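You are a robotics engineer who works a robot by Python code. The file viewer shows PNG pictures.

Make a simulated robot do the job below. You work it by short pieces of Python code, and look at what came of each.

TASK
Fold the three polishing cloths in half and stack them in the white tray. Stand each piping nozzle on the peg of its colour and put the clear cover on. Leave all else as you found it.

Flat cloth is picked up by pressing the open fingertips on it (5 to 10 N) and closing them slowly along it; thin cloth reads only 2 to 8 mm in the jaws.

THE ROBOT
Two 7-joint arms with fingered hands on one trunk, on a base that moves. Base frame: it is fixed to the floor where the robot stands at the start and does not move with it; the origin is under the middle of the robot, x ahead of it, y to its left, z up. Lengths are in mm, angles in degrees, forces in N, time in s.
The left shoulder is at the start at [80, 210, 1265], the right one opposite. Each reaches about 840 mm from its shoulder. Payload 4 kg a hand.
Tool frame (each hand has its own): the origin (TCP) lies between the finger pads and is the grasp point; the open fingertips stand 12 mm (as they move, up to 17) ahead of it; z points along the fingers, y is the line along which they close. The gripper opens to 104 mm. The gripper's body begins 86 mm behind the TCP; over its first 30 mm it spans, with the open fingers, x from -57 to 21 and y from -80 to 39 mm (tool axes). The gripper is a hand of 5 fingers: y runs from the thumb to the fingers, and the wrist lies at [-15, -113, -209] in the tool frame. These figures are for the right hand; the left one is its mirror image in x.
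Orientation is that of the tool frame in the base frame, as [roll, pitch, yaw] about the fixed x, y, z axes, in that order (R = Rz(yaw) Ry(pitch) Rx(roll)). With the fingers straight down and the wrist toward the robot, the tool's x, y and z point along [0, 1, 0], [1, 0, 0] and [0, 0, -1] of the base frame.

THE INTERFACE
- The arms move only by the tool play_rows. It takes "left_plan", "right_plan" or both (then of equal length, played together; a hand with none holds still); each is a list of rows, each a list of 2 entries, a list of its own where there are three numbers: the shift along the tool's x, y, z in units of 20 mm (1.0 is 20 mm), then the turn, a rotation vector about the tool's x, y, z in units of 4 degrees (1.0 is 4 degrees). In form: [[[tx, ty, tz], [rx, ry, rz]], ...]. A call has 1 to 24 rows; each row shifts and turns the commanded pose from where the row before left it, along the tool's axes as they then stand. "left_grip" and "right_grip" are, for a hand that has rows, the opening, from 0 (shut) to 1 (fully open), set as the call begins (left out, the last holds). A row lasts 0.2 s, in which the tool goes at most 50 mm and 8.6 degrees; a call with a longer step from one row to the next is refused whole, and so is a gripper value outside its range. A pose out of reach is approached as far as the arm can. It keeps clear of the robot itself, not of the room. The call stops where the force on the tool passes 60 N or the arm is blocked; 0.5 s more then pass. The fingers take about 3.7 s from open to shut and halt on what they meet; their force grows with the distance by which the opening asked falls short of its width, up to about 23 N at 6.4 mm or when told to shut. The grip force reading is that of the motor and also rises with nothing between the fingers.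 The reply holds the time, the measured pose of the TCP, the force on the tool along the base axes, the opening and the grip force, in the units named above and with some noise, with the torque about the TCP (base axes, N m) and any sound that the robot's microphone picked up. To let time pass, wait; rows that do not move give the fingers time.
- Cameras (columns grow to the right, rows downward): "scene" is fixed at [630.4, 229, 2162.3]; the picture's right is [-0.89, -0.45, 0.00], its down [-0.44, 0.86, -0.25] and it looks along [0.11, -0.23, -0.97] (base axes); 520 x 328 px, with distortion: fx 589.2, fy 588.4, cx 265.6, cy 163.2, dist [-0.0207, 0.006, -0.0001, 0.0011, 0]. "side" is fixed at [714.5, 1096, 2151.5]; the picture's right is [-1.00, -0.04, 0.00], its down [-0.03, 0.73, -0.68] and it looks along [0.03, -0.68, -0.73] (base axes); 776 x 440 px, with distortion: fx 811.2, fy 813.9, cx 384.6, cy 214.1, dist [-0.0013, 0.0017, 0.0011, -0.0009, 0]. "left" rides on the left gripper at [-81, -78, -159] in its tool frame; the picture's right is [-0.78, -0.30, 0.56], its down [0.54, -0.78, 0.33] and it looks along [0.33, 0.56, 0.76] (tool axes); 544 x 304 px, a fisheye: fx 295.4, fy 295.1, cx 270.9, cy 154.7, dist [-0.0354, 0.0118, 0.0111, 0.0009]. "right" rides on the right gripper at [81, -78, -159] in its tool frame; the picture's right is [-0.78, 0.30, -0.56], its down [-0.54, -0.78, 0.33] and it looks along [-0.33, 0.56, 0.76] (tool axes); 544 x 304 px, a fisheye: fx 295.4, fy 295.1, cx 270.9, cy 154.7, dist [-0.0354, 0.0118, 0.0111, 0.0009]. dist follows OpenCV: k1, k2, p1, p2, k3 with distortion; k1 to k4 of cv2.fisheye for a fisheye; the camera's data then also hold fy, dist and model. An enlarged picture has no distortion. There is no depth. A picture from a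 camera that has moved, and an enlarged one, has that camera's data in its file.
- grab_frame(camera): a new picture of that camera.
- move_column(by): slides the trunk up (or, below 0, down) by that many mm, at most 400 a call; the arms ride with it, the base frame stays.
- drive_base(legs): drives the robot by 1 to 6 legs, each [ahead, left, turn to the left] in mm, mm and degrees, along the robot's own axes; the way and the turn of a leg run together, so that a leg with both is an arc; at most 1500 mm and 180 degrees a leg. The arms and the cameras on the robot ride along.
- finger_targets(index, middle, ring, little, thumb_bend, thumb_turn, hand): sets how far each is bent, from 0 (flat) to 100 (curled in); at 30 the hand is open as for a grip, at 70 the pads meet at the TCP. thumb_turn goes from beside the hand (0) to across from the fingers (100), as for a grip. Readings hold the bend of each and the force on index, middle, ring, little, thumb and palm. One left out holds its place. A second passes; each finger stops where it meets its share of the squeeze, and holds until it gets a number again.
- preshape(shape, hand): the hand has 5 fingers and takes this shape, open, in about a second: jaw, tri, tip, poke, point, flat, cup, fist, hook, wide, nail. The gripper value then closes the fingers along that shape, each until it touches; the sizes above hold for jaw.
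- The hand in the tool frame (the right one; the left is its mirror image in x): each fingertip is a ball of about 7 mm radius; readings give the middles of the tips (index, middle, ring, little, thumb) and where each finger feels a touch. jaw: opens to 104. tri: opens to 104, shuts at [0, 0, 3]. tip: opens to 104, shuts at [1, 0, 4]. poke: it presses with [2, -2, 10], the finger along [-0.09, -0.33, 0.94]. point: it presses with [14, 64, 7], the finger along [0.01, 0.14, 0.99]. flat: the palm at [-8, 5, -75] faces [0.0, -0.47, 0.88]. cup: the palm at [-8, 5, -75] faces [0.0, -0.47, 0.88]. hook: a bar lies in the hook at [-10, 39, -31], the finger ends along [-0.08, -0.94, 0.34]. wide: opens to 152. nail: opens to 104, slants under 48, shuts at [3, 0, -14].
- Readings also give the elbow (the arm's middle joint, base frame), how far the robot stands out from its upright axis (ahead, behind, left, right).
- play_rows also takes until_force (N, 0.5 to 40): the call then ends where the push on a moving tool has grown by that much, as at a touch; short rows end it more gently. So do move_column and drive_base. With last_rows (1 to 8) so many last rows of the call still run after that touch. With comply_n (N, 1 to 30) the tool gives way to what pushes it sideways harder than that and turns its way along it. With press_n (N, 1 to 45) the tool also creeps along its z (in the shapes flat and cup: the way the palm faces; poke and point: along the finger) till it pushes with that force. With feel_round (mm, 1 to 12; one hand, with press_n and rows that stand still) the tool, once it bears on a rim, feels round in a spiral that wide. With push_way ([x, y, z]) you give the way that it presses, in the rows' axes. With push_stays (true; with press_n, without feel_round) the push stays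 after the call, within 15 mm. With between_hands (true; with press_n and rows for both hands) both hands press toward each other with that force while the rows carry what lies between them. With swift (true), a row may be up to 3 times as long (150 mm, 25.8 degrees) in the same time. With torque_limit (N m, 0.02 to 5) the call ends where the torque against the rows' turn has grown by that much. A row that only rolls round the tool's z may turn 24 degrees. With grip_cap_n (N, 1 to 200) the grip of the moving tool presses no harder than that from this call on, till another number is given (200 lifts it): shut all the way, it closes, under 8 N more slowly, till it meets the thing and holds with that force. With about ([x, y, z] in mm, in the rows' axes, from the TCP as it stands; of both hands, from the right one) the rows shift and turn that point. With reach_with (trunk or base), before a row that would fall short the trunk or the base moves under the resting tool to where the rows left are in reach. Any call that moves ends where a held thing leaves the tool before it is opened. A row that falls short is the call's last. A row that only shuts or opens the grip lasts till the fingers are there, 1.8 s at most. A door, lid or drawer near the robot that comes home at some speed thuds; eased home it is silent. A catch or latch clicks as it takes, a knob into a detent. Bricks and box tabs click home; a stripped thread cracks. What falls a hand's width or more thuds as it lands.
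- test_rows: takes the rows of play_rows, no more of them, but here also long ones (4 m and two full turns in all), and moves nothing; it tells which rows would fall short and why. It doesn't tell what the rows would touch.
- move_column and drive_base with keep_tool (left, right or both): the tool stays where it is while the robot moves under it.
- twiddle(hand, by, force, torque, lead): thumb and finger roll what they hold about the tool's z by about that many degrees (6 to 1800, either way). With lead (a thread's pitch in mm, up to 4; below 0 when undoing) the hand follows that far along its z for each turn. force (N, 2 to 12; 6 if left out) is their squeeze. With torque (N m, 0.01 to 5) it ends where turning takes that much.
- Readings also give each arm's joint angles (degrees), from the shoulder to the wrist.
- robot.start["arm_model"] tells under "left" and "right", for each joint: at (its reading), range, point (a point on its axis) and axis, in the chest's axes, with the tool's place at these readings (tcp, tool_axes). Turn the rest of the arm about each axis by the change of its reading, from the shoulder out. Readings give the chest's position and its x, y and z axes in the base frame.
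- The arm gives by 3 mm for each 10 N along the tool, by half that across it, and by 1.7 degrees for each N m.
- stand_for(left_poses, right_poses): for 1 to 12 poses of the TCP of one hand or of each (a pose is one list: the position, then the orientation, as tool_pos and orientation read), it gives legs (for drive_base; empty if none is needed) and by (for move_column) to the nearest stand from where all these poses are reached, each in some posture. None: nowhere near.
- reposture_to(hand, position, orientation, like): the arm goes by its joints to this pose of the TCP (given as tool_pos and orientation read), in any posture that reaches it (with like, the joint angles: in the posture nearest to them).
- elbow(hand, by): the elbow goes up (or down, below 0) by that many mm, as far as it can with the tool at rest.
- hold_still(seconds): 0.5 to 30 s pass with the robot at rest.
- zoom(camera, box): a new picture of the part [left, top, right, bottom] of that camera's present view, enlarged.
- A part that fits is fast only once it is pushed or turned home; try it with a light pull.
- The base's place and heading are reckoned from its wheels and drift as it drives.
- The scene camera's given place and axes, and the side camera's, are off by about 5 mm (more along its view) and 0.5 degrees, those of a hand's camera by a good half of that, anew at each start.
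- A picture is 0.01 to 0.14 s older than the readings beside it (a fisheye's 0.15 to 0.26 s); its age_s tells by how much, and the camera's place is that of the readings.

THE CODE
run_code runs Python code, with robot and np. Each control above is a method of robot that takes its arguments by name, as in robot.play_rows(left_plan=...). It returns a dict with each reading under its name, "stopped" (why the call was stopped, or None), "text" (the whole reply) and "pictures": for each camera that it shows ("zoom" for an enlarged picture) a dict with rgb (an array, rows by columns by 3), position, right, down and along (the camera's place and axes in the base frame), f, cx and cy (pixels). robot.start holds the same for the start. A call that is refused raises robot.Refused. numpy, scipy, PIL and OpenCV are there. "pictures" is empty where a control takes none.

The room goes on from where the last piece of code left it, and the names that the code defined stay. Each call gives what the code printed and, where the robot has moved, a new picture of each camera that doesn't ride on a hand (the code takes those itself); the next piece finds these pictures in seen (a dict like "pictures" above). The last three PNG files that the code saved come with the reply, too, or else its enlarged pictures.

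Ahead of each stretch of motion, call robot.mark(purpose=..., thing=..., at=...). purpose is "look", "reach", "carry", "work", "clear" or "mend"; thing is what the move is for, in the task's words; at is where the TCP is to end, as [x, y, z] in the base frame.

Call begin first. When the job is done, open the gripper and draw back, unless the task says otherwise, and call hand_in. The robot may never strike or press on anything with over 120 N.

Request:
begin()

```text
The code runs in /workdir/runs/start0.
time_s: 0.0
left_tool_pos: [468.6, 132.0, 1022.2]
left_orientation: [180.0, -0.1, 90.0]
left_force: [0.0, 0.0, 0.0]
left_ft_torque: [0.0, 0.0, 0.0]
left_width: 103.7
left_grasp_force: 0.1
left_shape: jaw
left_bend: [30.0, 30.0, 30.0, 30.0, 30.0, 97.0]
left_finger forces: [0.0, 0.1, 0.0, 0.1, 0.0, 0.1]
left_fingertips: [[-5.7, 57.2, 3.2], [10.7, 58.8, 4.5], [27.9, 59.4, -0.6], [43.0, 57.9, -19.3], [-0.8, -58.8, 2.1]]
left_joint angles: [-53.3, 34.6, 49.2, 116.5, -26.1, -98.5, -13.1]
left_elbow: [163.0, 73.0, 1011.0]
right_tool_pos: [455.5, -225.5, 1064.6]
right_orientation: [-179.9, -0.1, 90.1]
right_force: [0.0, 0.0, 0.0]
right_ft_torque: [0.0, 0.0, 0.0]
right_width: 103.7
right_grasp_force: 0.0
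right_shape: jaw
right_bend: [30.0, 30.0, 30.0, 30.0, 30.0, 97.0]
right_finger forces: [0.0, 0.0, 0.1, 0.0, 0.0, 0.0]
right_fingertips: [[6.7, 57.8, 3.7], [-11.1, 59.2, 3.8], [-27.4, 58.7, 0.0], [-43.3, 56.9, -19.3], [0.5, -59.6, 1.8]]
right_joint angles: [58.8, 57.2, -65.4, 120.8, 42.7, -97.6, 37.7]
right_elbow: [193.0, -431.0, 1096.0]
trunk travel left (down, up): [-640.0, 200.0]
robot x, y, heading: [1.0, -1.7, 0.0]
stands out: [540.0, 270.0, 300.0, 510.0]
chest position: [2.8, -1.2, 1265.3]
chest axes: [[1.0, 0.0, -0.0022], [0.0, 1.0, 0.0009], [0.0022, -0.0009, 1.0]]
at 0 s; pictures: scene, side
```

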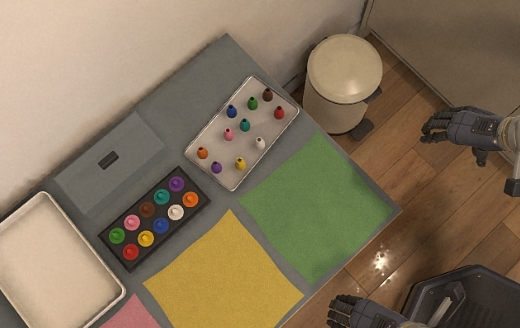

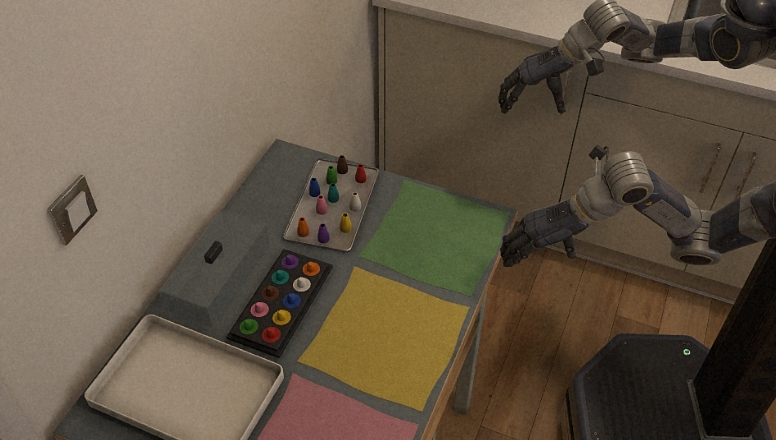

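```python
import json, os
print(os.getcwd())
print(robot.start.keys())
print(json.dumps(robot.start['arm_model'],default=str)[:3000])
for k,v in robot.start['pictures'].items():
    print(k,{a:b for a,b in v.items() if a!='rgb'})
from PIL import Image
def save(p,name,scale=1):
    im=Image.fromarray(p['rgb'] if isinstance(p,dict) else p)
    if scale!=1: im=im.resize((int(im.width*scale),int(im.height*scale)),Image.LANCZOS)
    im.save(name)
z=robot.zoom(camera='scene',box=[170,60,320,200]); print(z['text']); 
zs1=z['pictures']['zoom']; print(zs1['rgb'].shape,{a:b for a,b in zs1.items() if a!='rgb'})
save(zs1,'a.png')
z=robot.zoom(camera='scene',box=[40,100,220,280]); zs2=z['pictures']['zoom']; save(zs2,'b.png')
z=robot.zoom(camera='side',box=[270,140,400,260]); zd1=z['pictures']['zoom']; save(zd1,'c.png')
```

```text
/workdir/runs/start0
dict_keys(['stopped', 'text', 'time_s', 'left_tool_pos', 'left_orientation', 'left_force', 'left_ft_torque', 'left_width', 'left_grasp_force', 'left_shape', 'left_bend', 'left_finger forces', 'left_fingertips', 'left_joint angles', 'left_elbow', 'right_tool_pos', 'right_orientation', 'right_force', 'right_ft_torque', 'right_width', 'right_grasp_force', 'right_shape', 'right_bend', 'right_finger forces', 'right_fingertips', 'right_joint angles', 'right_elbow', 'trunk travel left (down, up)', 'robot x, y, heading', 'stands out', 'chest position', 'chest axes', 'pictures', 'arm_model'])
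{"left": {"at": [-53.27, 34.58, 49.2, 116.52, -26.06, -98.53, -13.07], "range": [[-107.0, 107.0], [-66.0, 124.0], [-147.0, 147.0], [2.0, 147.0], [-164.0, 164.0], [-115.0, 115.0], [-172.0, 172.0]], "point": [[77.1, 211.3, 70.1], [77.2, 211.2, 0.1], [107.9, 170.2, -73.9], [161.0, 74.1, -254.0], [211.7, 103.4, -175.4], [349.9, 148.9, -32.4], [392.3, 148.9, -88.2]], "axis": [[-0.0022, 0.0009, 1.0], [-0.8015, -0.598, -0.0012], [-0.3412, 0.4557, 0.8222], [-0.1519, -0.8899, 0.4302], [-0.6777, -0.223, -0.7007], [0.1797, -0.9742, 0.1363], [-0.6046, -0.0001, 0.7965]], "slides": [false, false, false, false, false, false, false], "tcp": [464.2, 134.0, -241.3], "tool_axes": [[0.0005, 1.0, 0.0004], [1.0, -0.0005, 0.0035], [0.0035, 0.0004, -1.0]]}, "right": {"at": [58.8, 57.21, -65.37, 120.78, 42.71, -97.63, 37.65], "range": [[-107.0, 107.0], [-66.0, 124.0], [-147.0, 147.0], [2.0, 147.0], [-164.0, 164.0], [-115.0, 115.0], [-172.0, 172.0]], "point": [[77.1, -208.7, 70.5], [77.2, -208.8, 0.5], [116.5, -273.6, -48.1], [190.4, -430.2, -168.6], [226.0, -362.4, -107.3], [337.0, -238.5, 10.7], [379.2, -238.5, -45.1]], "axis": [[0.0022, -0.0009, -1.0], [-0.8554, -0.518, -0.0014], [0.4367, -0.7195, -0.54], [-0.1031, -0.6363, 0.7645], [0.5443, 0.6072, 0.5788], [0.489, -0.7903, 0.3693], [0.6034, 0.0007, -0.7975]], "slides": [false, false, false, false, false, false, false], "tcp": [450.8, -223.5, -198.3], "tool_axes": [[-0.0023, 1.0, -0.0008], [1.0, 0.0023, 0.0019], [0.0019, -0.0008, -1.0]]}}
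scene {'position': array([ 630.4,  229. , 2162.3]), 'right': array([-0.8906, -0.4547,  0.    ]), 'down': array([-0.44  ,  0.8617, -0.2526]), 'along': array([ 0.1149, -0.225 , -0.9676]), 'f': 589.2, 'cx': 265.6, 'cy': 163.2, 'fy': 588.4, 'dist': array([-0.0207,  0.006 , -0.0001,  0.0011,  0.    ]), 'model': 'radial', 'age_s': 0.074}
right {'position': array([ 377.6, -145.3, 1224.2]), 'right': array([ 0.2995, -0.7763,  0.5546]), 'down': array([-0.776 , -0.5365, -0.3317]), 'along': array([ 0.555 , -0.3311, -0.7631]), 'f': 295.4, 'cx': 270.9, 'cy': 154.7, 'fy': 295.1, 'dist': array([-0.0354,  0.0118,  0.0111,  0.0009]), 'model': 'fisheye', 'age_s': 0.226}
left {'position': array([ 390.7,   50.9, 1181.7]), 'right': array([-0.2966, -0.7744, -0.5589]), 'down': array([-0.777 ,  0.5359, -0.3303]), 'along': array([ 0.5552,  0.3364, -0.7606]), 'f': 295.4, 'cx': 270.9, 'cy': 154.7, 'fy': 295.1, 'dist': array([-0.0354,  0.0118,  0.0111,  0.0009]), 'model': 'fisheye', 'age_s': 0.216}
side {'position': array([ 714.5, 1096. , 2151.5]), 'right': array([-0.9992, -0.0407,  0.    ]), 'down': array([-0.0299,  0.7337, -0.6788]), 'along': array([ 0.0276, -0.6782, -0.7343]), 'f': 811.2, 'cx': 384.6, 'cy': 214.1, 'fy': 813.9, 'dist': array([-0.0013,  0.0017,  0.0011, -0.0009,  0.    ]), 'model': 'radial', 'age_s': 0.04}
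2.33 times; it has an f, cx and cy of its own
(327, 520, 3) {'position': array([ 630.4,  229. , 2162.3]), 'right': array([-0.8906, -0.4547,  0.    ]), 'down': array([-0.44  ,  0.8617, -0.2526]), 'along': array([ 0.1149, -0.225 , -0.9676]), 'f': 1374.4, 'cx': 308.2, 'cy': 241.4, 'age_s': 0.074}
at 0 s; pictures: a.png, b.png, c.png
```

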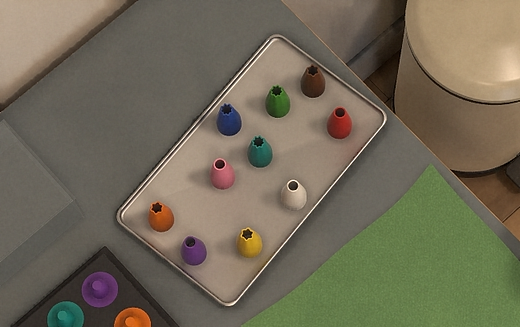

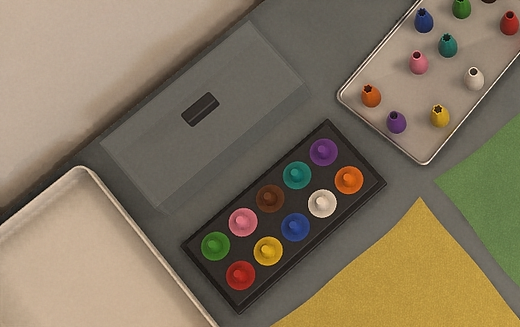

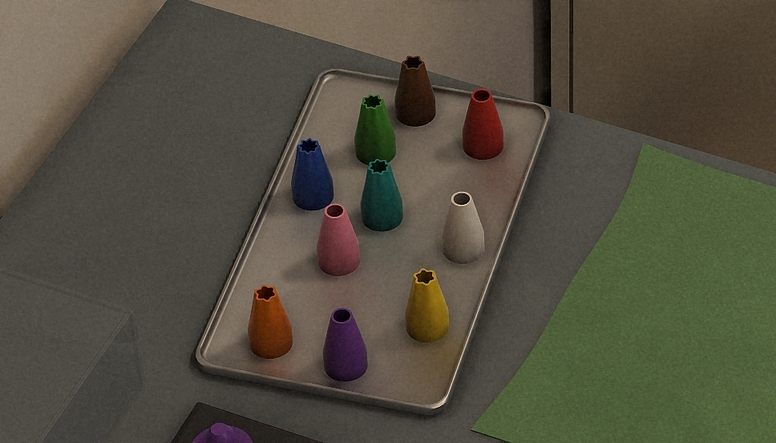

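```python
z=robot.zoom(camera='side',box=[210,240,350,365]); zd2=z['pictures']['zoom']; save(zd2,'a.png')
z=robot.zoom(camera='side',box=[140,200,290,335]); zd3=z['pictures']['zoom']; save(zd3,'b.png')
L=robot.grab_frame(camera='left')['pictures']['left'];R=robot.grab_frame(camera='right')['pictures']['right']
save(np.vstack([L['rgb'],R['rgb']]),'c.png',2)
```

```text
at 0 s; pictures: a.png, b.png, c.png
```

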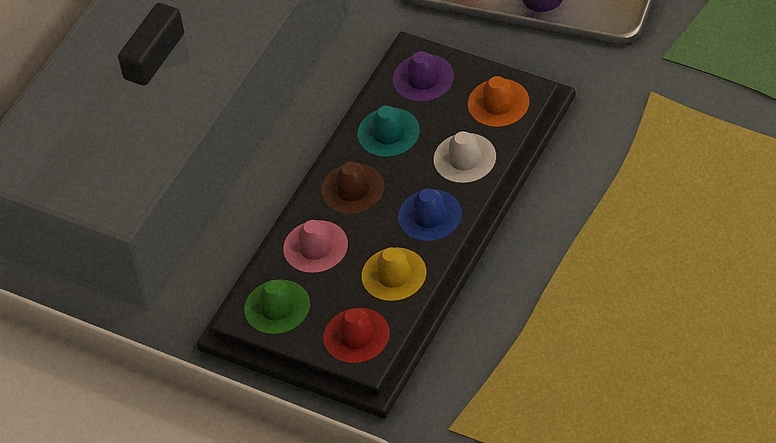

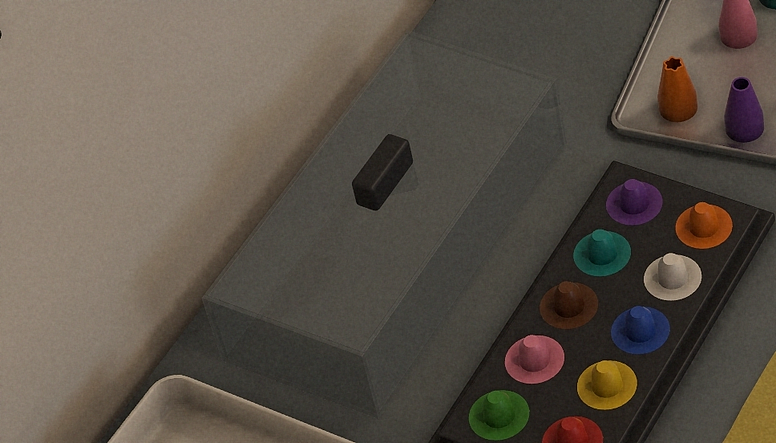

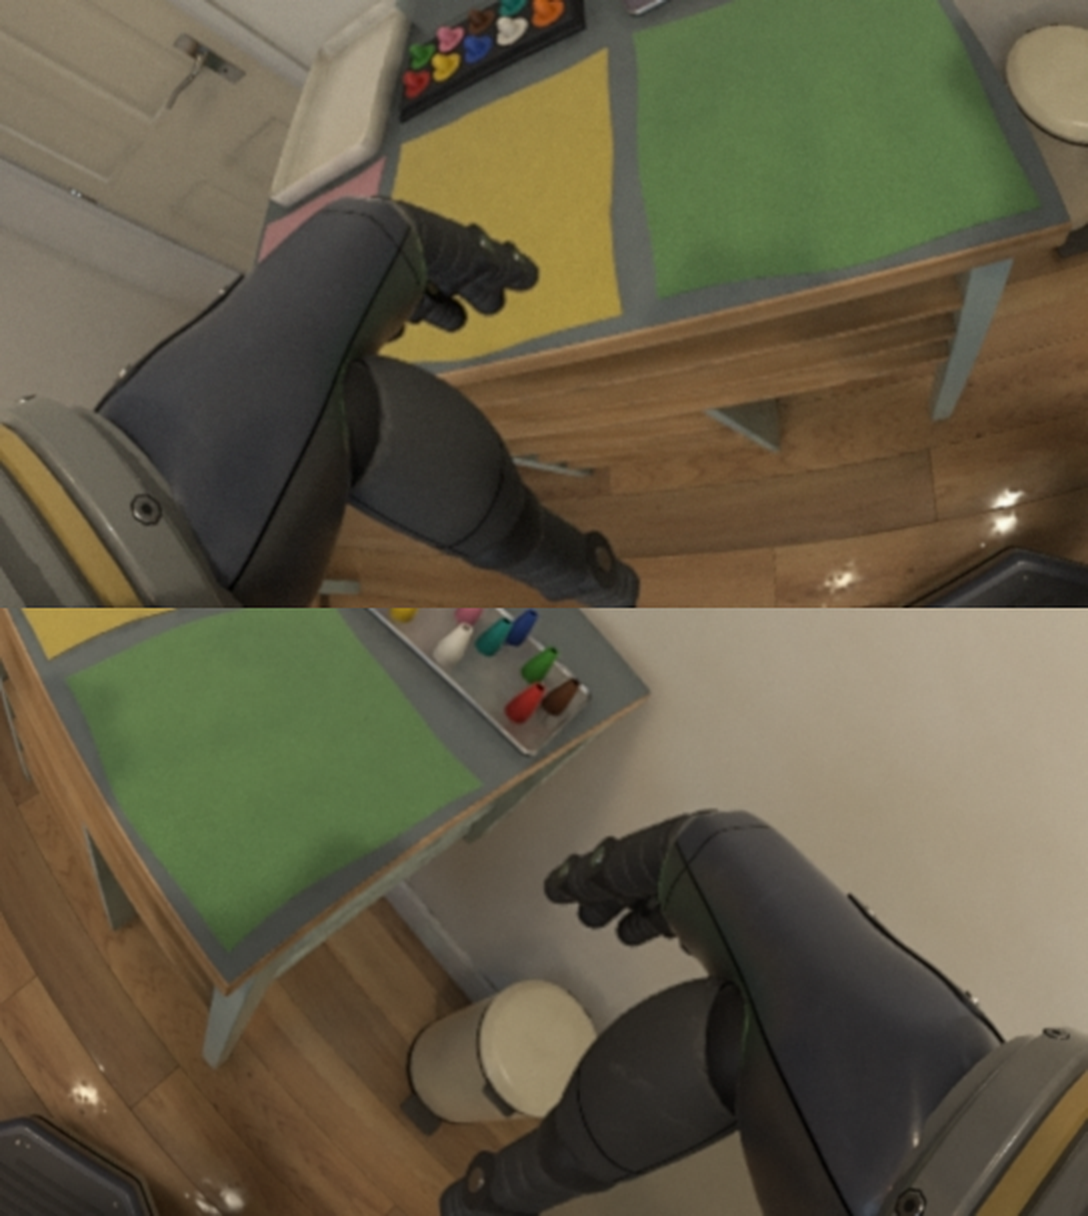

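```python
import cv2
from scipy.spatial.transform import Rotation as Rot
from scipy.optimize import least_squares
def camR(p): return np.array([p['right'],p['down'],p['along']],float)
def proj(p,X):
    X=np.atleast_2d(np.array(X,float)); c=(X-p['position'])@camR(p).T
    fx=p['f']; fy=p.get('fy',fx); m=p.get('model',None)
    x=c[:,0]/c[:,2]; y=c[:,1]/c[:,2]
    if m=='fisheye':
        r=np.hypot(c[:,0],c[:,1]); th=np.arctan2(r,c[:,2]); k=p['dist']
        td=th*(1+k[0]*th**2+k[1]*th**4+k[2]*th**6+k[3]*th**8)
        x=td*c[:,0]/np.maximum(r,1e-9); y=td*c[:,1]/np.maximum(r,1e-9)
    elif m=='radial':
        k1,k2,p1,p2,k3=p['dist']; r2=x*x+y*y; d=1+k1*r2+k2*r2**2+k3*r2**3
        x,y=x*d+2*p1*x*y+p2*(r2+2*x*x), y*d+p1*(r2+2*y*y)+2*p2*x*y
    return np.stack([fx*x+p['cx'],fy*y+p['cy']],1)
def ray(p,uv):
    uv=np.atleast_2d(np.array(uv,float)); fx=p['f']; fy=p.get('fy',fx); m=p.get('model',None)
    x=(uv[:,0]-p['cx'])/fx; y=(uv[:,1]-p['cy'])/fy
    if m=='fisheye':
        td=np.hypot(x,y); th=td.copy(); k=p['dist']
        for _ in range(30): th=td/(1+k[0]*th**2+k[1]*th**4+k[2]*th**6+k[3]*th**8)
        s=np.sin(th)/np.maximum(td,1e-9); c=np.stack([x*s,y*s,np.cos(th)],1)
    else:
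        if m=='radial':
            k1,k2,p1,p2,k3=p['dist']; x0,y0=x.copy(),y.copy()
            for _ in range(20):
                r2=x*x+y*y; d=1+k1*r2+k2*r2**2+k3*r2**3
                x,y=(x0-2*p1*x*y-p2*(r2+2*x*x))/d,(y0-p1*(r2+2*y*y)-2*p2*x*y)/d
        c=np.stack([x,y,np.ones_like(x)],1)
    d=c@np.linalg.inv(camR(p)).T
    return d/np.linalg.norm(d,axis=1,keepdims=True)
def onz(p,uv,z):
    d=ray(p,uv); t=(z-p['position'][2])/d[:,2]; return p['position']+d*t[:,None]
def tri(obs):
    A=np.zeros((3,3));b=np.zeros(3);ds=[]
    for p,uv in obs:
        d=ray(p,uv)[0]; M=np.eye(3)-np.outer(d,d); A+=M; b+=M@p['position']; ds.append((M,p['position']))
    X=np.linalg.solve(A,b); return X,[round(float(np.linalg.norm(M@(X-o))),1) for M,o in ds]
np.set_printoptions(precision=1,suppress=True,linewidth=160)
S0=robot.start['pictures']['scene'];D0=robot.start['pictures']['side']
# nozzle tips
tips={'brown':((313,69),(414,62)),'red':((340,112),(482,95)),'green':((277,91),(373,101)),'blue':((227,109),(309,146)),'teal':((259,140),(379,166)),'pink':((220,164),(335,211)),'white':((293,185),(461,199)),'orange':((157,208),(266,293)),'purple':((191,242),(342,315)),'yellow':((247,234),(425,276))}
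for k,(a,b) in tips.items(): print(k,*tri([(zs1,a),(zd1,b)]))
print('green corner',*tri([(zs1,(432,165)),(zd1,(644,144))]))
print('green corner L',*tri([(zs2,(434,183)),(zd1,(472,430))]))
print('yellow corner',*tri([(zs2,(420,197)),(zd2,(651,93))]))
print('table corner',*tri([(S0,(401,211)),(D0,(516,210))]))
print('table corner',*tri([(S0,(227,33)),(D0,(278,139))]))
print('green near R',*tri([(S0,(394,209)),(D0,(509,213)),(L,(1037/2,208/2)),(R,(231/2,(950-608)/2))]))
print('green near L',*tri([(S0,(313,284)),(D0,(472,294)),(L,(660/2,297/2)),(R,(67/2,(679-608)/2))]))
print('yellow near R',*tri([(S0,(304,295)),(D0,(468,307)),(L,(621/2,316/2)),(R,(49/2,(659-608)/2))]))
```

```text
brown [ 858.6 -220.   908.8] [4.5, 4.5]
red [ 815.4 -191.8  910. ] [4.9, 4.9]
green [ 879.6 -183.2  910.5] [5.1, 5.1]
blue [ 914.2 -145.2  909.2] [4.9, 4.9]
teal [ 872.1 -131.5  908.3] [4.8, 4.8]
pink [893.9 -92.7 909.7] [4.9, 4.9]
white [ 822.3 -105.8  909.3] [5.0, 5.0]
orange [926.4 -26.6 910.7] [4.9, 4.9]
purple [882.1 -12.  910.7] [5.1, 5.1]
yellow [838.4 -42.6 911.6] [4.9, 4.9]
green corner [ 716.9 -198.1  866.8] [6.3, 6.3]
green corner L [806.8  34.  869.9] [6.2, 6.2]
yellow corner [813.6  56.9 866.6] [5.4, 5.4]
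table corner [ 472.8 -110.4  871. ] [6.6, 6.6]
table corner [1020.2 -321.5  864.4] [4.0, 4.0]
green near R [ 486.7 -113.8  858.1] [7.2, 6.1, 2.4, 1.1]
green near L [575.9 116.2 863.9] [7.7, 5.5, 4.5, 1.9]
yellow near R [583.1 146.  860. ] [7.7, 6.9, 4.3, 2.6]
at 0 s; pictures: none, as the robot has not moved
```

```python
from PIL import ImageDraw
def topview(p,z,x0,x1,y0,y1,s=1.0,grid=50,org=(0,0),ang=0,lab=True):
    # image: up = +x', left = +y' in the frame rotated by ang about org
    xs=np.arange(x1,x0,-1/s); ys=np.arange(y1,y0,-1/s)
    Y,X=np.meshgrid(ys,xs); c,sn=np.cos(np.radians(ang)),np.sin(np.radians(ang))
    P=np.stack([org[0]+c*X.ravel()-sn*Y.ravel(),org[1]+sn*X.ravel()+c*Y.ravel(),np.full(X.size,z)],1)
    uv=proj(p,P).astype(np.float32)
    im=cv2.remap(p['rgb'],uv[:,0].reshape(X.shape),uv[:,1].reshape(X.shape),cv2.INTER_CUBIC)
    im=Image.fromarray(im)
    if grid:
        d=ImageDraw.Draw(im,'RGBA')
        for gx in range(int(np.ceil(x0/grid))*grid,int(x1),grid):
            d.line([(0,(x1-gx)*s),(im.width,(x1-gx)*s)],fill=(255,255,255,50)); d.text((2,(x1-gx)*s),str(gx),fill=(255,255,0))
        for gy in range(int(np.ceil(y0/grid))*grid,int(y1),grid):
            d.line([((y1-gy)*s,0),((y1-gy)*s,im.height)],fill=(255,255,255,50)); d.text(((y1-gy)*s,2),str(gy),fill=(255,255,0))
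    return np.array(im)
save(topview(S0,863,400,1400,-400,800),'a.png')
save(topview(D0,863,400,1400,-400,800),'b.png')
save(topview(L,863,400,1400,-400,800),'c.png')
```

```text
at 0 s; pictures: a.png, b.png, c.png
```

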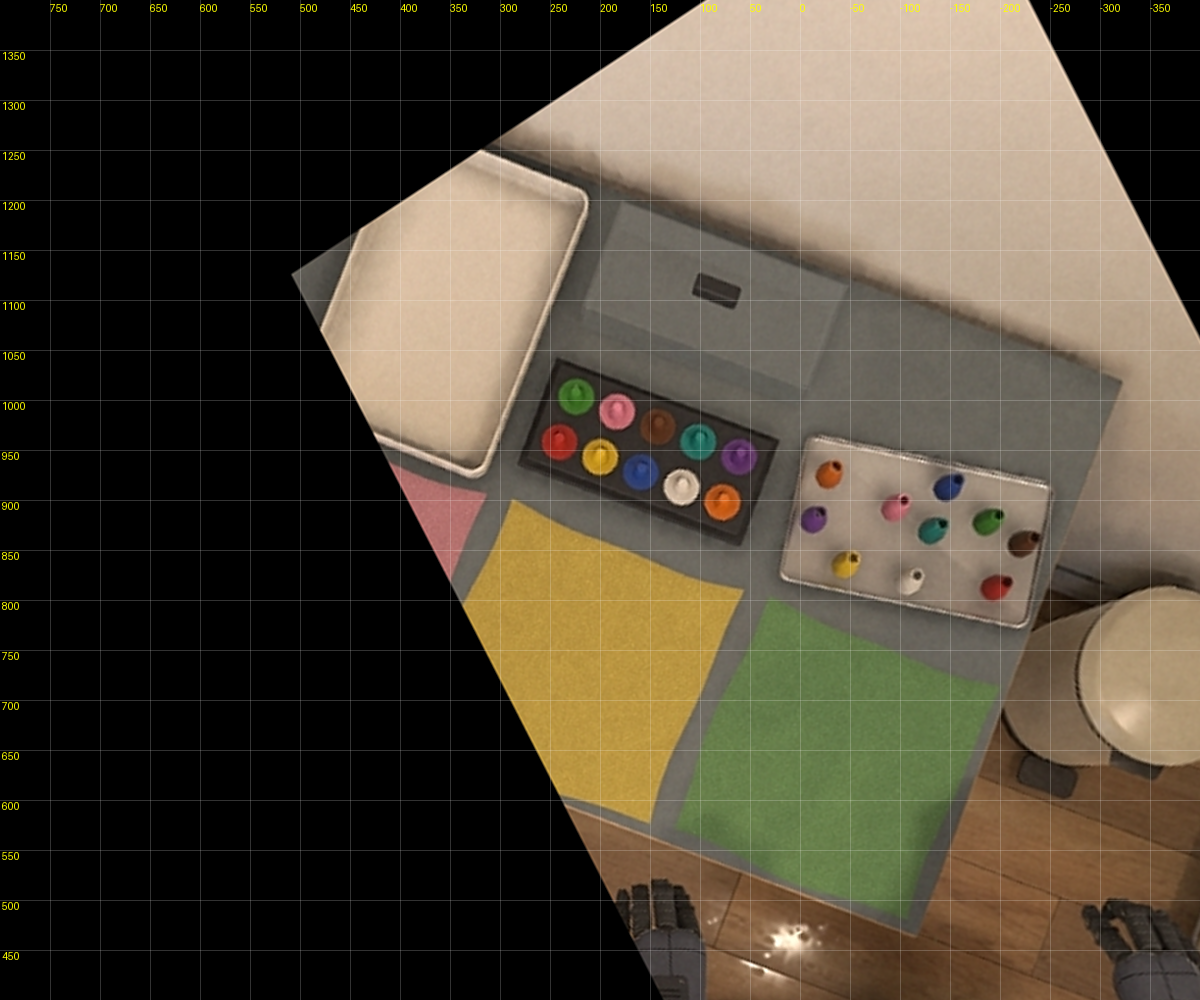

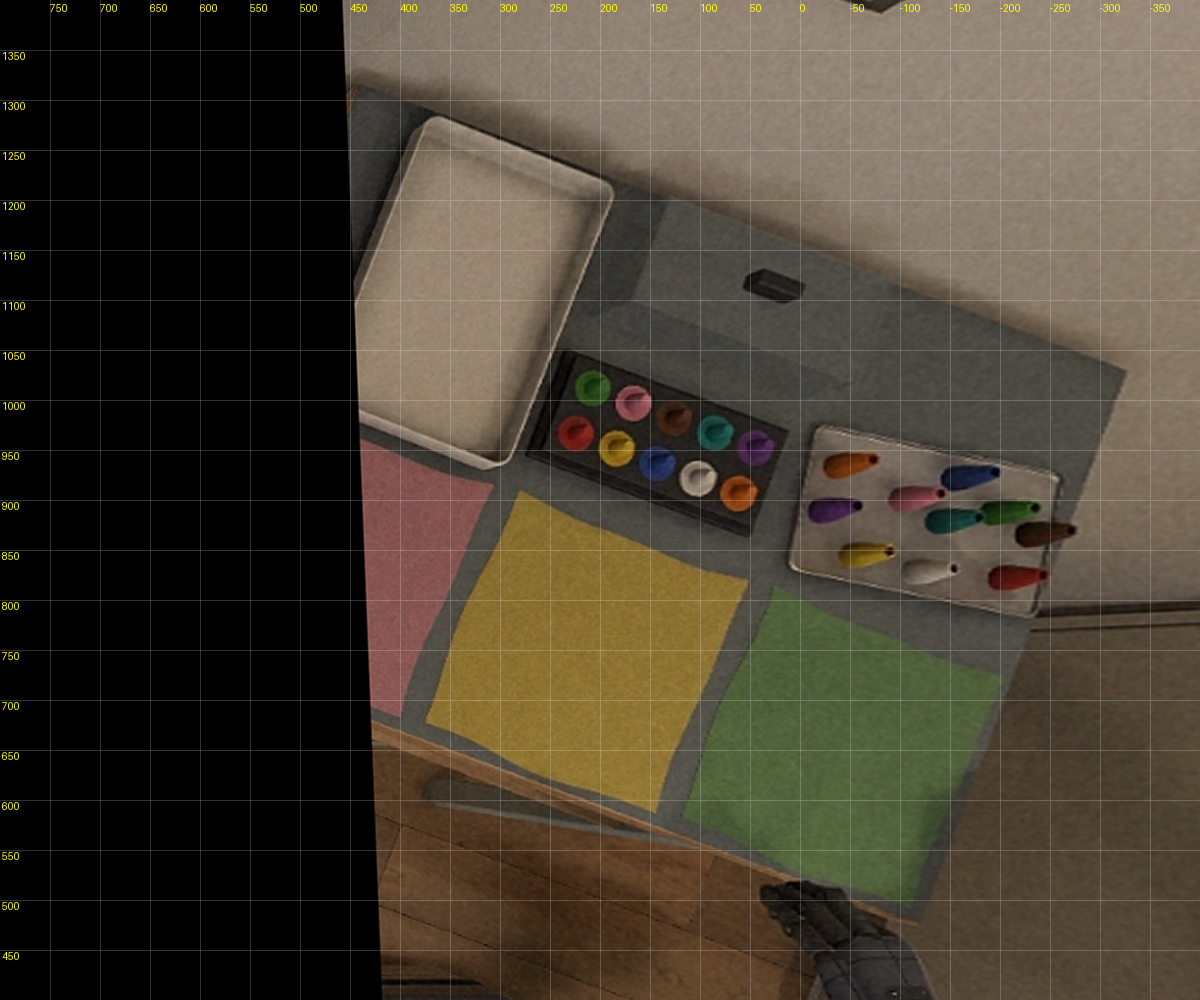

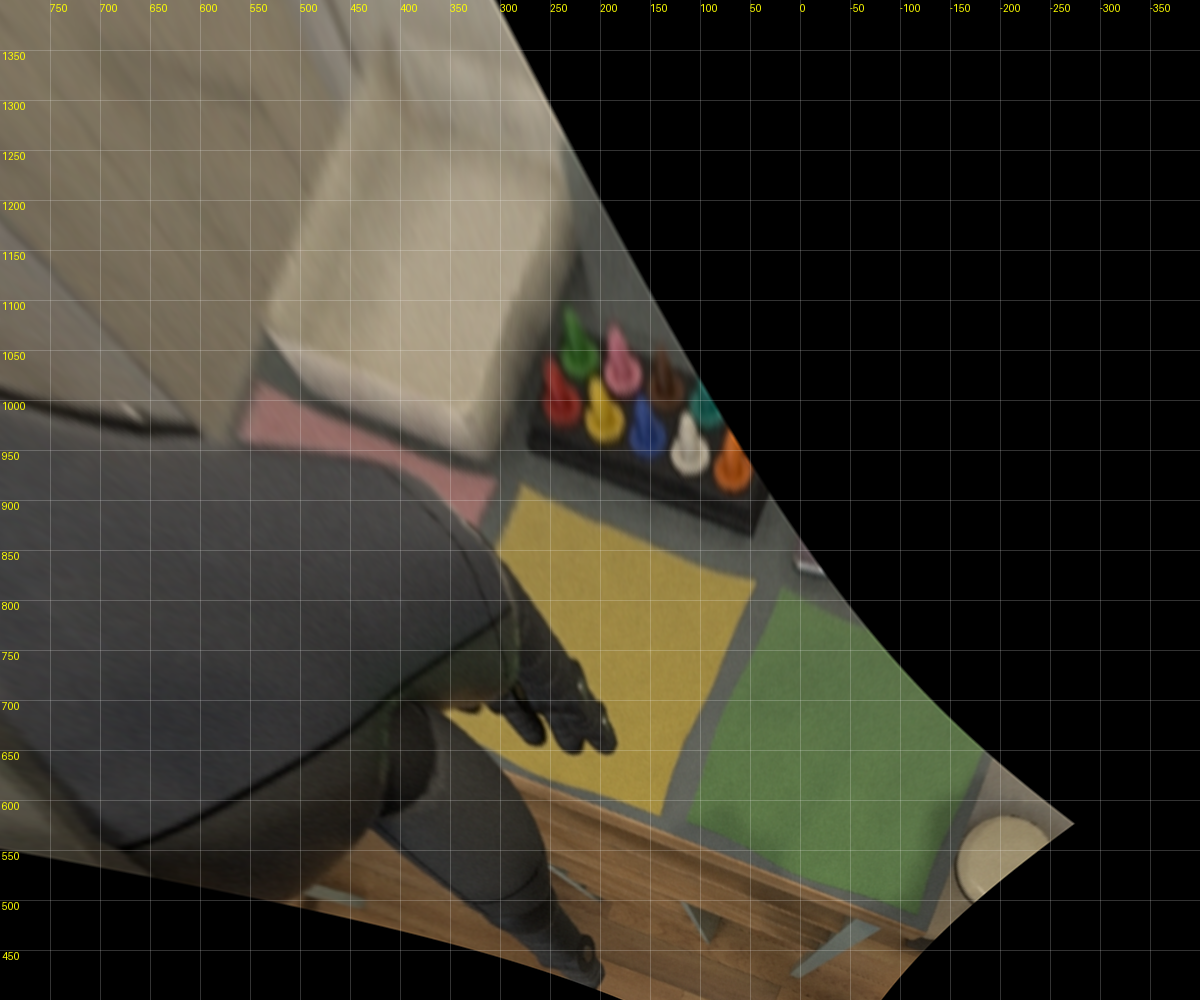

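```python
z=robot.zoom(camera='left',box=[130,110,544,304]); zl=z['pictures']['zoom']; save(zl,'a.png',2)
z=robot.zoom(camera='side',box=[400,190,776,440]); save(z['pictures']['zoom'],'b.png',1.5)
save(topview(D0,0,-400,1400,-1400,400,s=0.6,grid=100),'c.png')
```

```text
at 0 s; pictures: a.png, b.png, c.png
```

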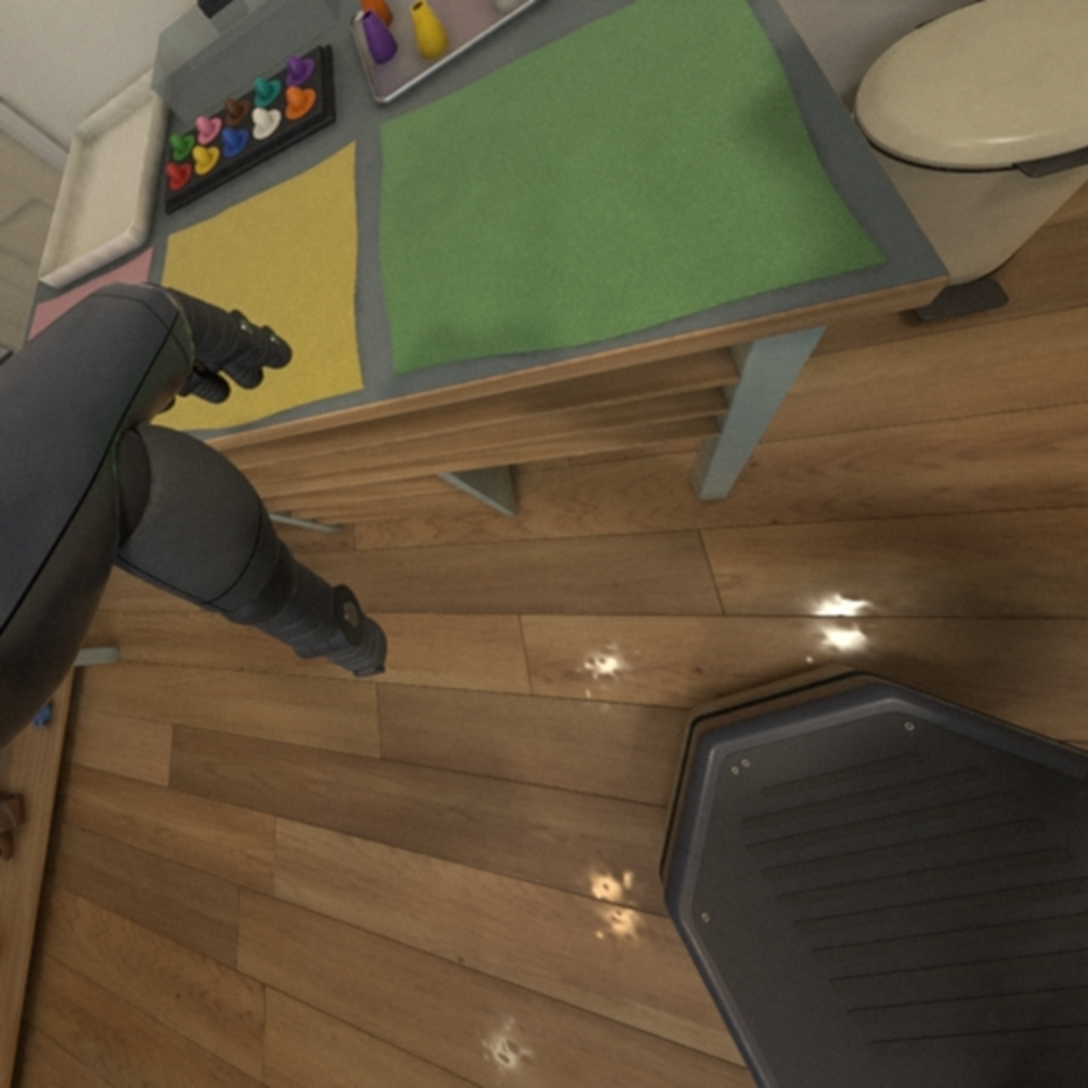

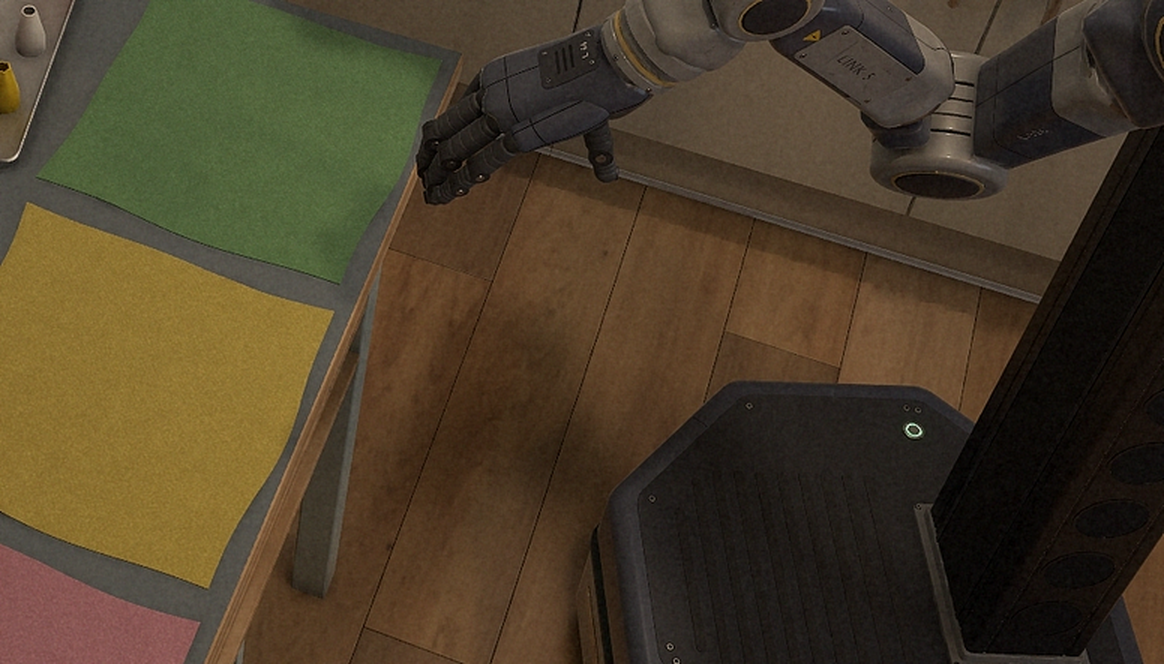

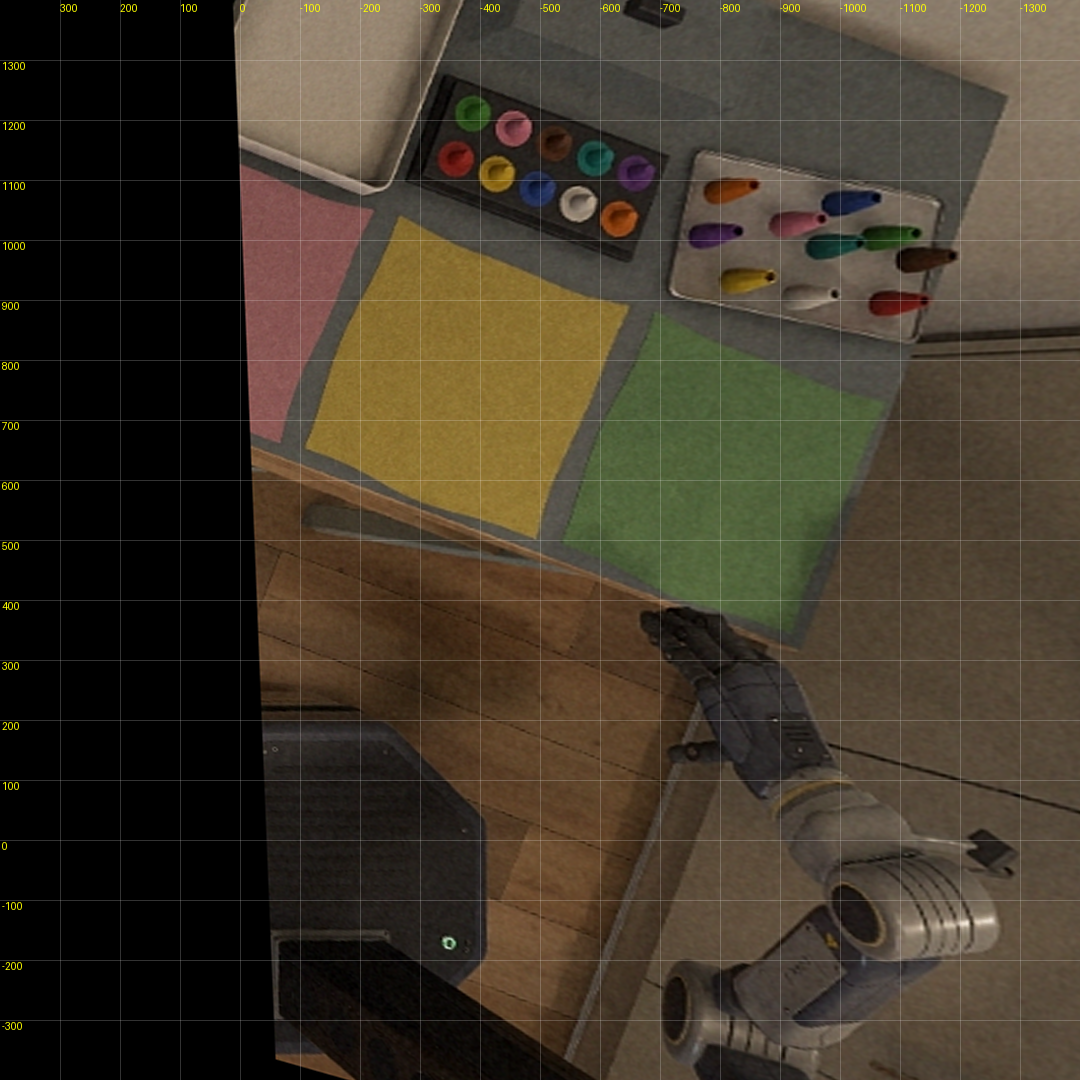

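```python
TA=-20.7; TO=np.array([470.,-117.])
def toT(P):
    P=np.atleast_2d(np.array(P,float)).copy(); c,s=np.cos(np.radians(TA)),np.sin(np.radians(TA)); d=P[:,:2]-TO
    P[:,0]=c*d[:,0]+s*d[:,1]; P[:,1]=-s*d[:,0]+c*d[:,1]; return P
def frT(P):
    P=np.atleast_2d(np.array(P,float)).copy(); c,s=np.cos(np.radians(TA)),np.sin(np.radians(TA)); d=P[:,:2].copy()
    P[:,0]=TO[0]+c*d[:,0]-s*d[:,1]; P[:,1]=TO[1]+s*d[:,0]+c*d[:,1]; return P
for nm,uv in {'leg1a':(700,501),'leg1b':(727,497),'leg1c':(695,485),'leg2':(515,517),'leg3':(340,530),'leg4':(118,655),'furn':(75,670),'furn2':(10,1085)}.items():
    print(nm,toT(onz(zl,np.array(uv)/2,0)))
for z in (100,150,200,250,300,400,500,600):
    print(z,'shelf edge',toT(onz(zl,np.array([(722,432),(440,473),(275,512)])/2,z)).ravel())
for z in (0,60,125,200):
    print(z,'base',onz(zl,np.array([(855,672),(690,712),(660,865),(740,1085)])/2,z).ravel())
print(toT([0,0,0]))
save(topview(L,0,-900,700,-600,1600,s=0.5,grid=100,org=TO,ang=TA),'a.png')
z=robot.zoom(camera='left',box=[230,160,400,260]); save(z['pictures']['zoom'],'b.png',2)
z=robot.zoom(camera='right',box=[0,20,170,250]); save(z['pictures']['zoom'],'c.png',2)
```

```text
leg1a [[35.6 34.   0. ]]
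leg1b [[38.4 -5.5  0. ]]
leg1c [[64.7 33.7  0. ]]
leg2 [[ 35.7 353.4   0. ]]
leg3 [[ 41.1 781.    0. ]]
leg4 [[-278.4 1593.5    0. ]]
furn [[-331.2 1801.4    0. ]]
furn2 [[-1270.3  1815.5     0. ]]
100 shelf edge [130.6 -16.7 100.  127.6 471.9 100.   86.1 916.1 100. ]
150 shelf edge [118.4 -10.  150.  115.6 456.  150.   75.9 879.7 150. ]
200 shelf edge [106.2  -3.3 200.  103.5 440.2 200.   65.8 843.3 200. ]
250 shelf edge [ 94.    3.5 250.   91.4 424.3 250.   55.6 806.9 250. ]
300 shelf edge [ 81.8  10.2 300.   79.4 408.5 300.   45.5 770.5 300. ]
400 shelf edge [ 57.4  23.7 400.   55.2 376.8 400.   25.2 697.8 400. ]
500 shelf edge [ 32.9  37.2 500.   31.1 345.1 500.    4.9 625.  500. ]
600 shelf edge [  8.5  50.6 600.    6.9 313.4 600.  -15.4 552.3 600. ]
0 base [ 226.3 -113.3    0.   237.6  115.5    0.    70.7  278.9    0.  -151.8  324.4    0. ]
60 base [ 234.6 -104.9   60.   245.4  112.3   60.    86.9  267.4   60.  -124.3  310.5   60. ]
125 base [243.7 -95.9 125.  253.8 108.7 125.  104.5 254.8 125.  -94.4 295.5 125. ]
200 base [254.1 -85.5 200.  263.5 104.6 200.  124.8 240.3 200.  -60.  278.1 200. ]
[[-481.   -56.7    0. ]]
at 0 s; pictures: a.png, b.png, c.png
```

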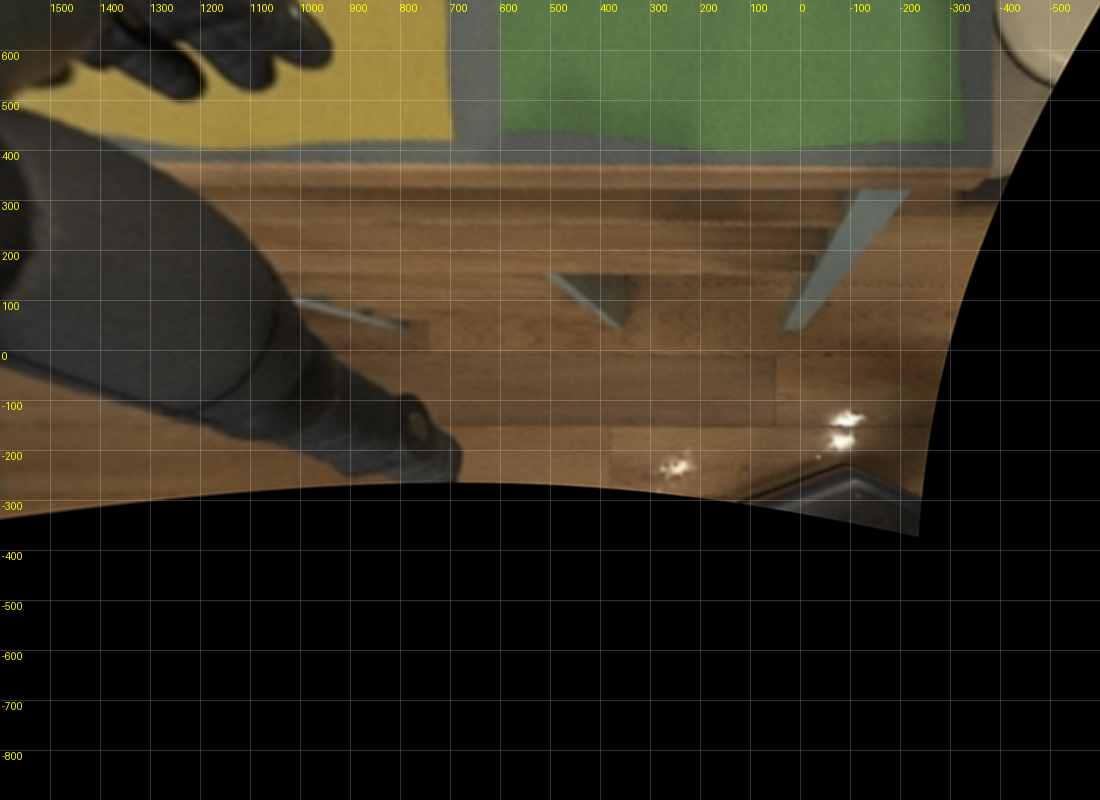

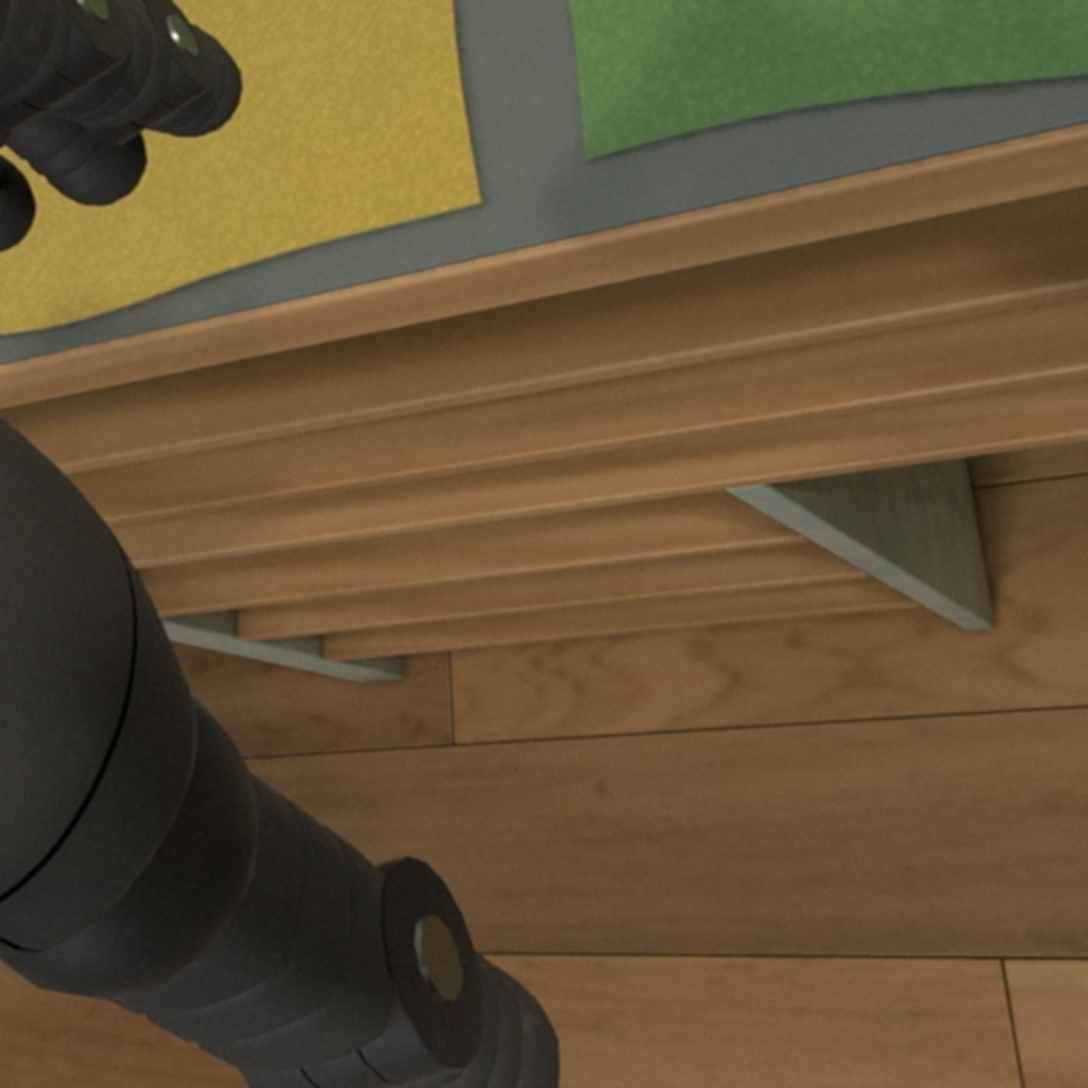

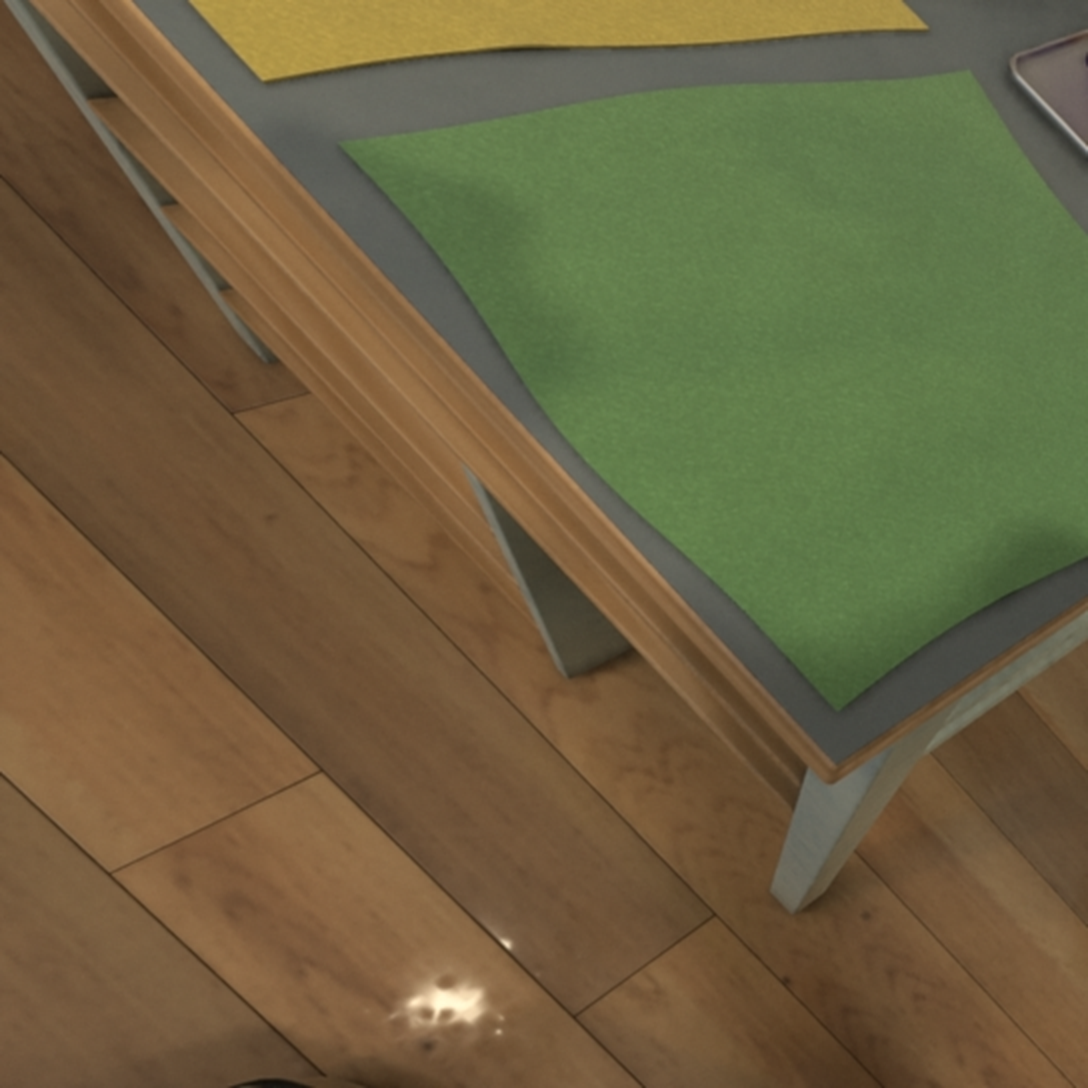

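```python
z=robot.zoom(camera='scene',box=[0,180,150,328]); zs3=z['pictures']['zoom']; save(zs3,'a.png',2)
z=robot.zoom(camera='side',box=[50,300,300,440]); zd4=z['pictures']['zoom']; save(zd4,'b.png',1.5)
z=robot.zoom(camera='scene',box=[210,0,400,130]); zs4=z['pictures']['zoom']; save(zs4,'c.png',2)
```

```text
at 0 s; pictures: a.png, b.png, c.png
```

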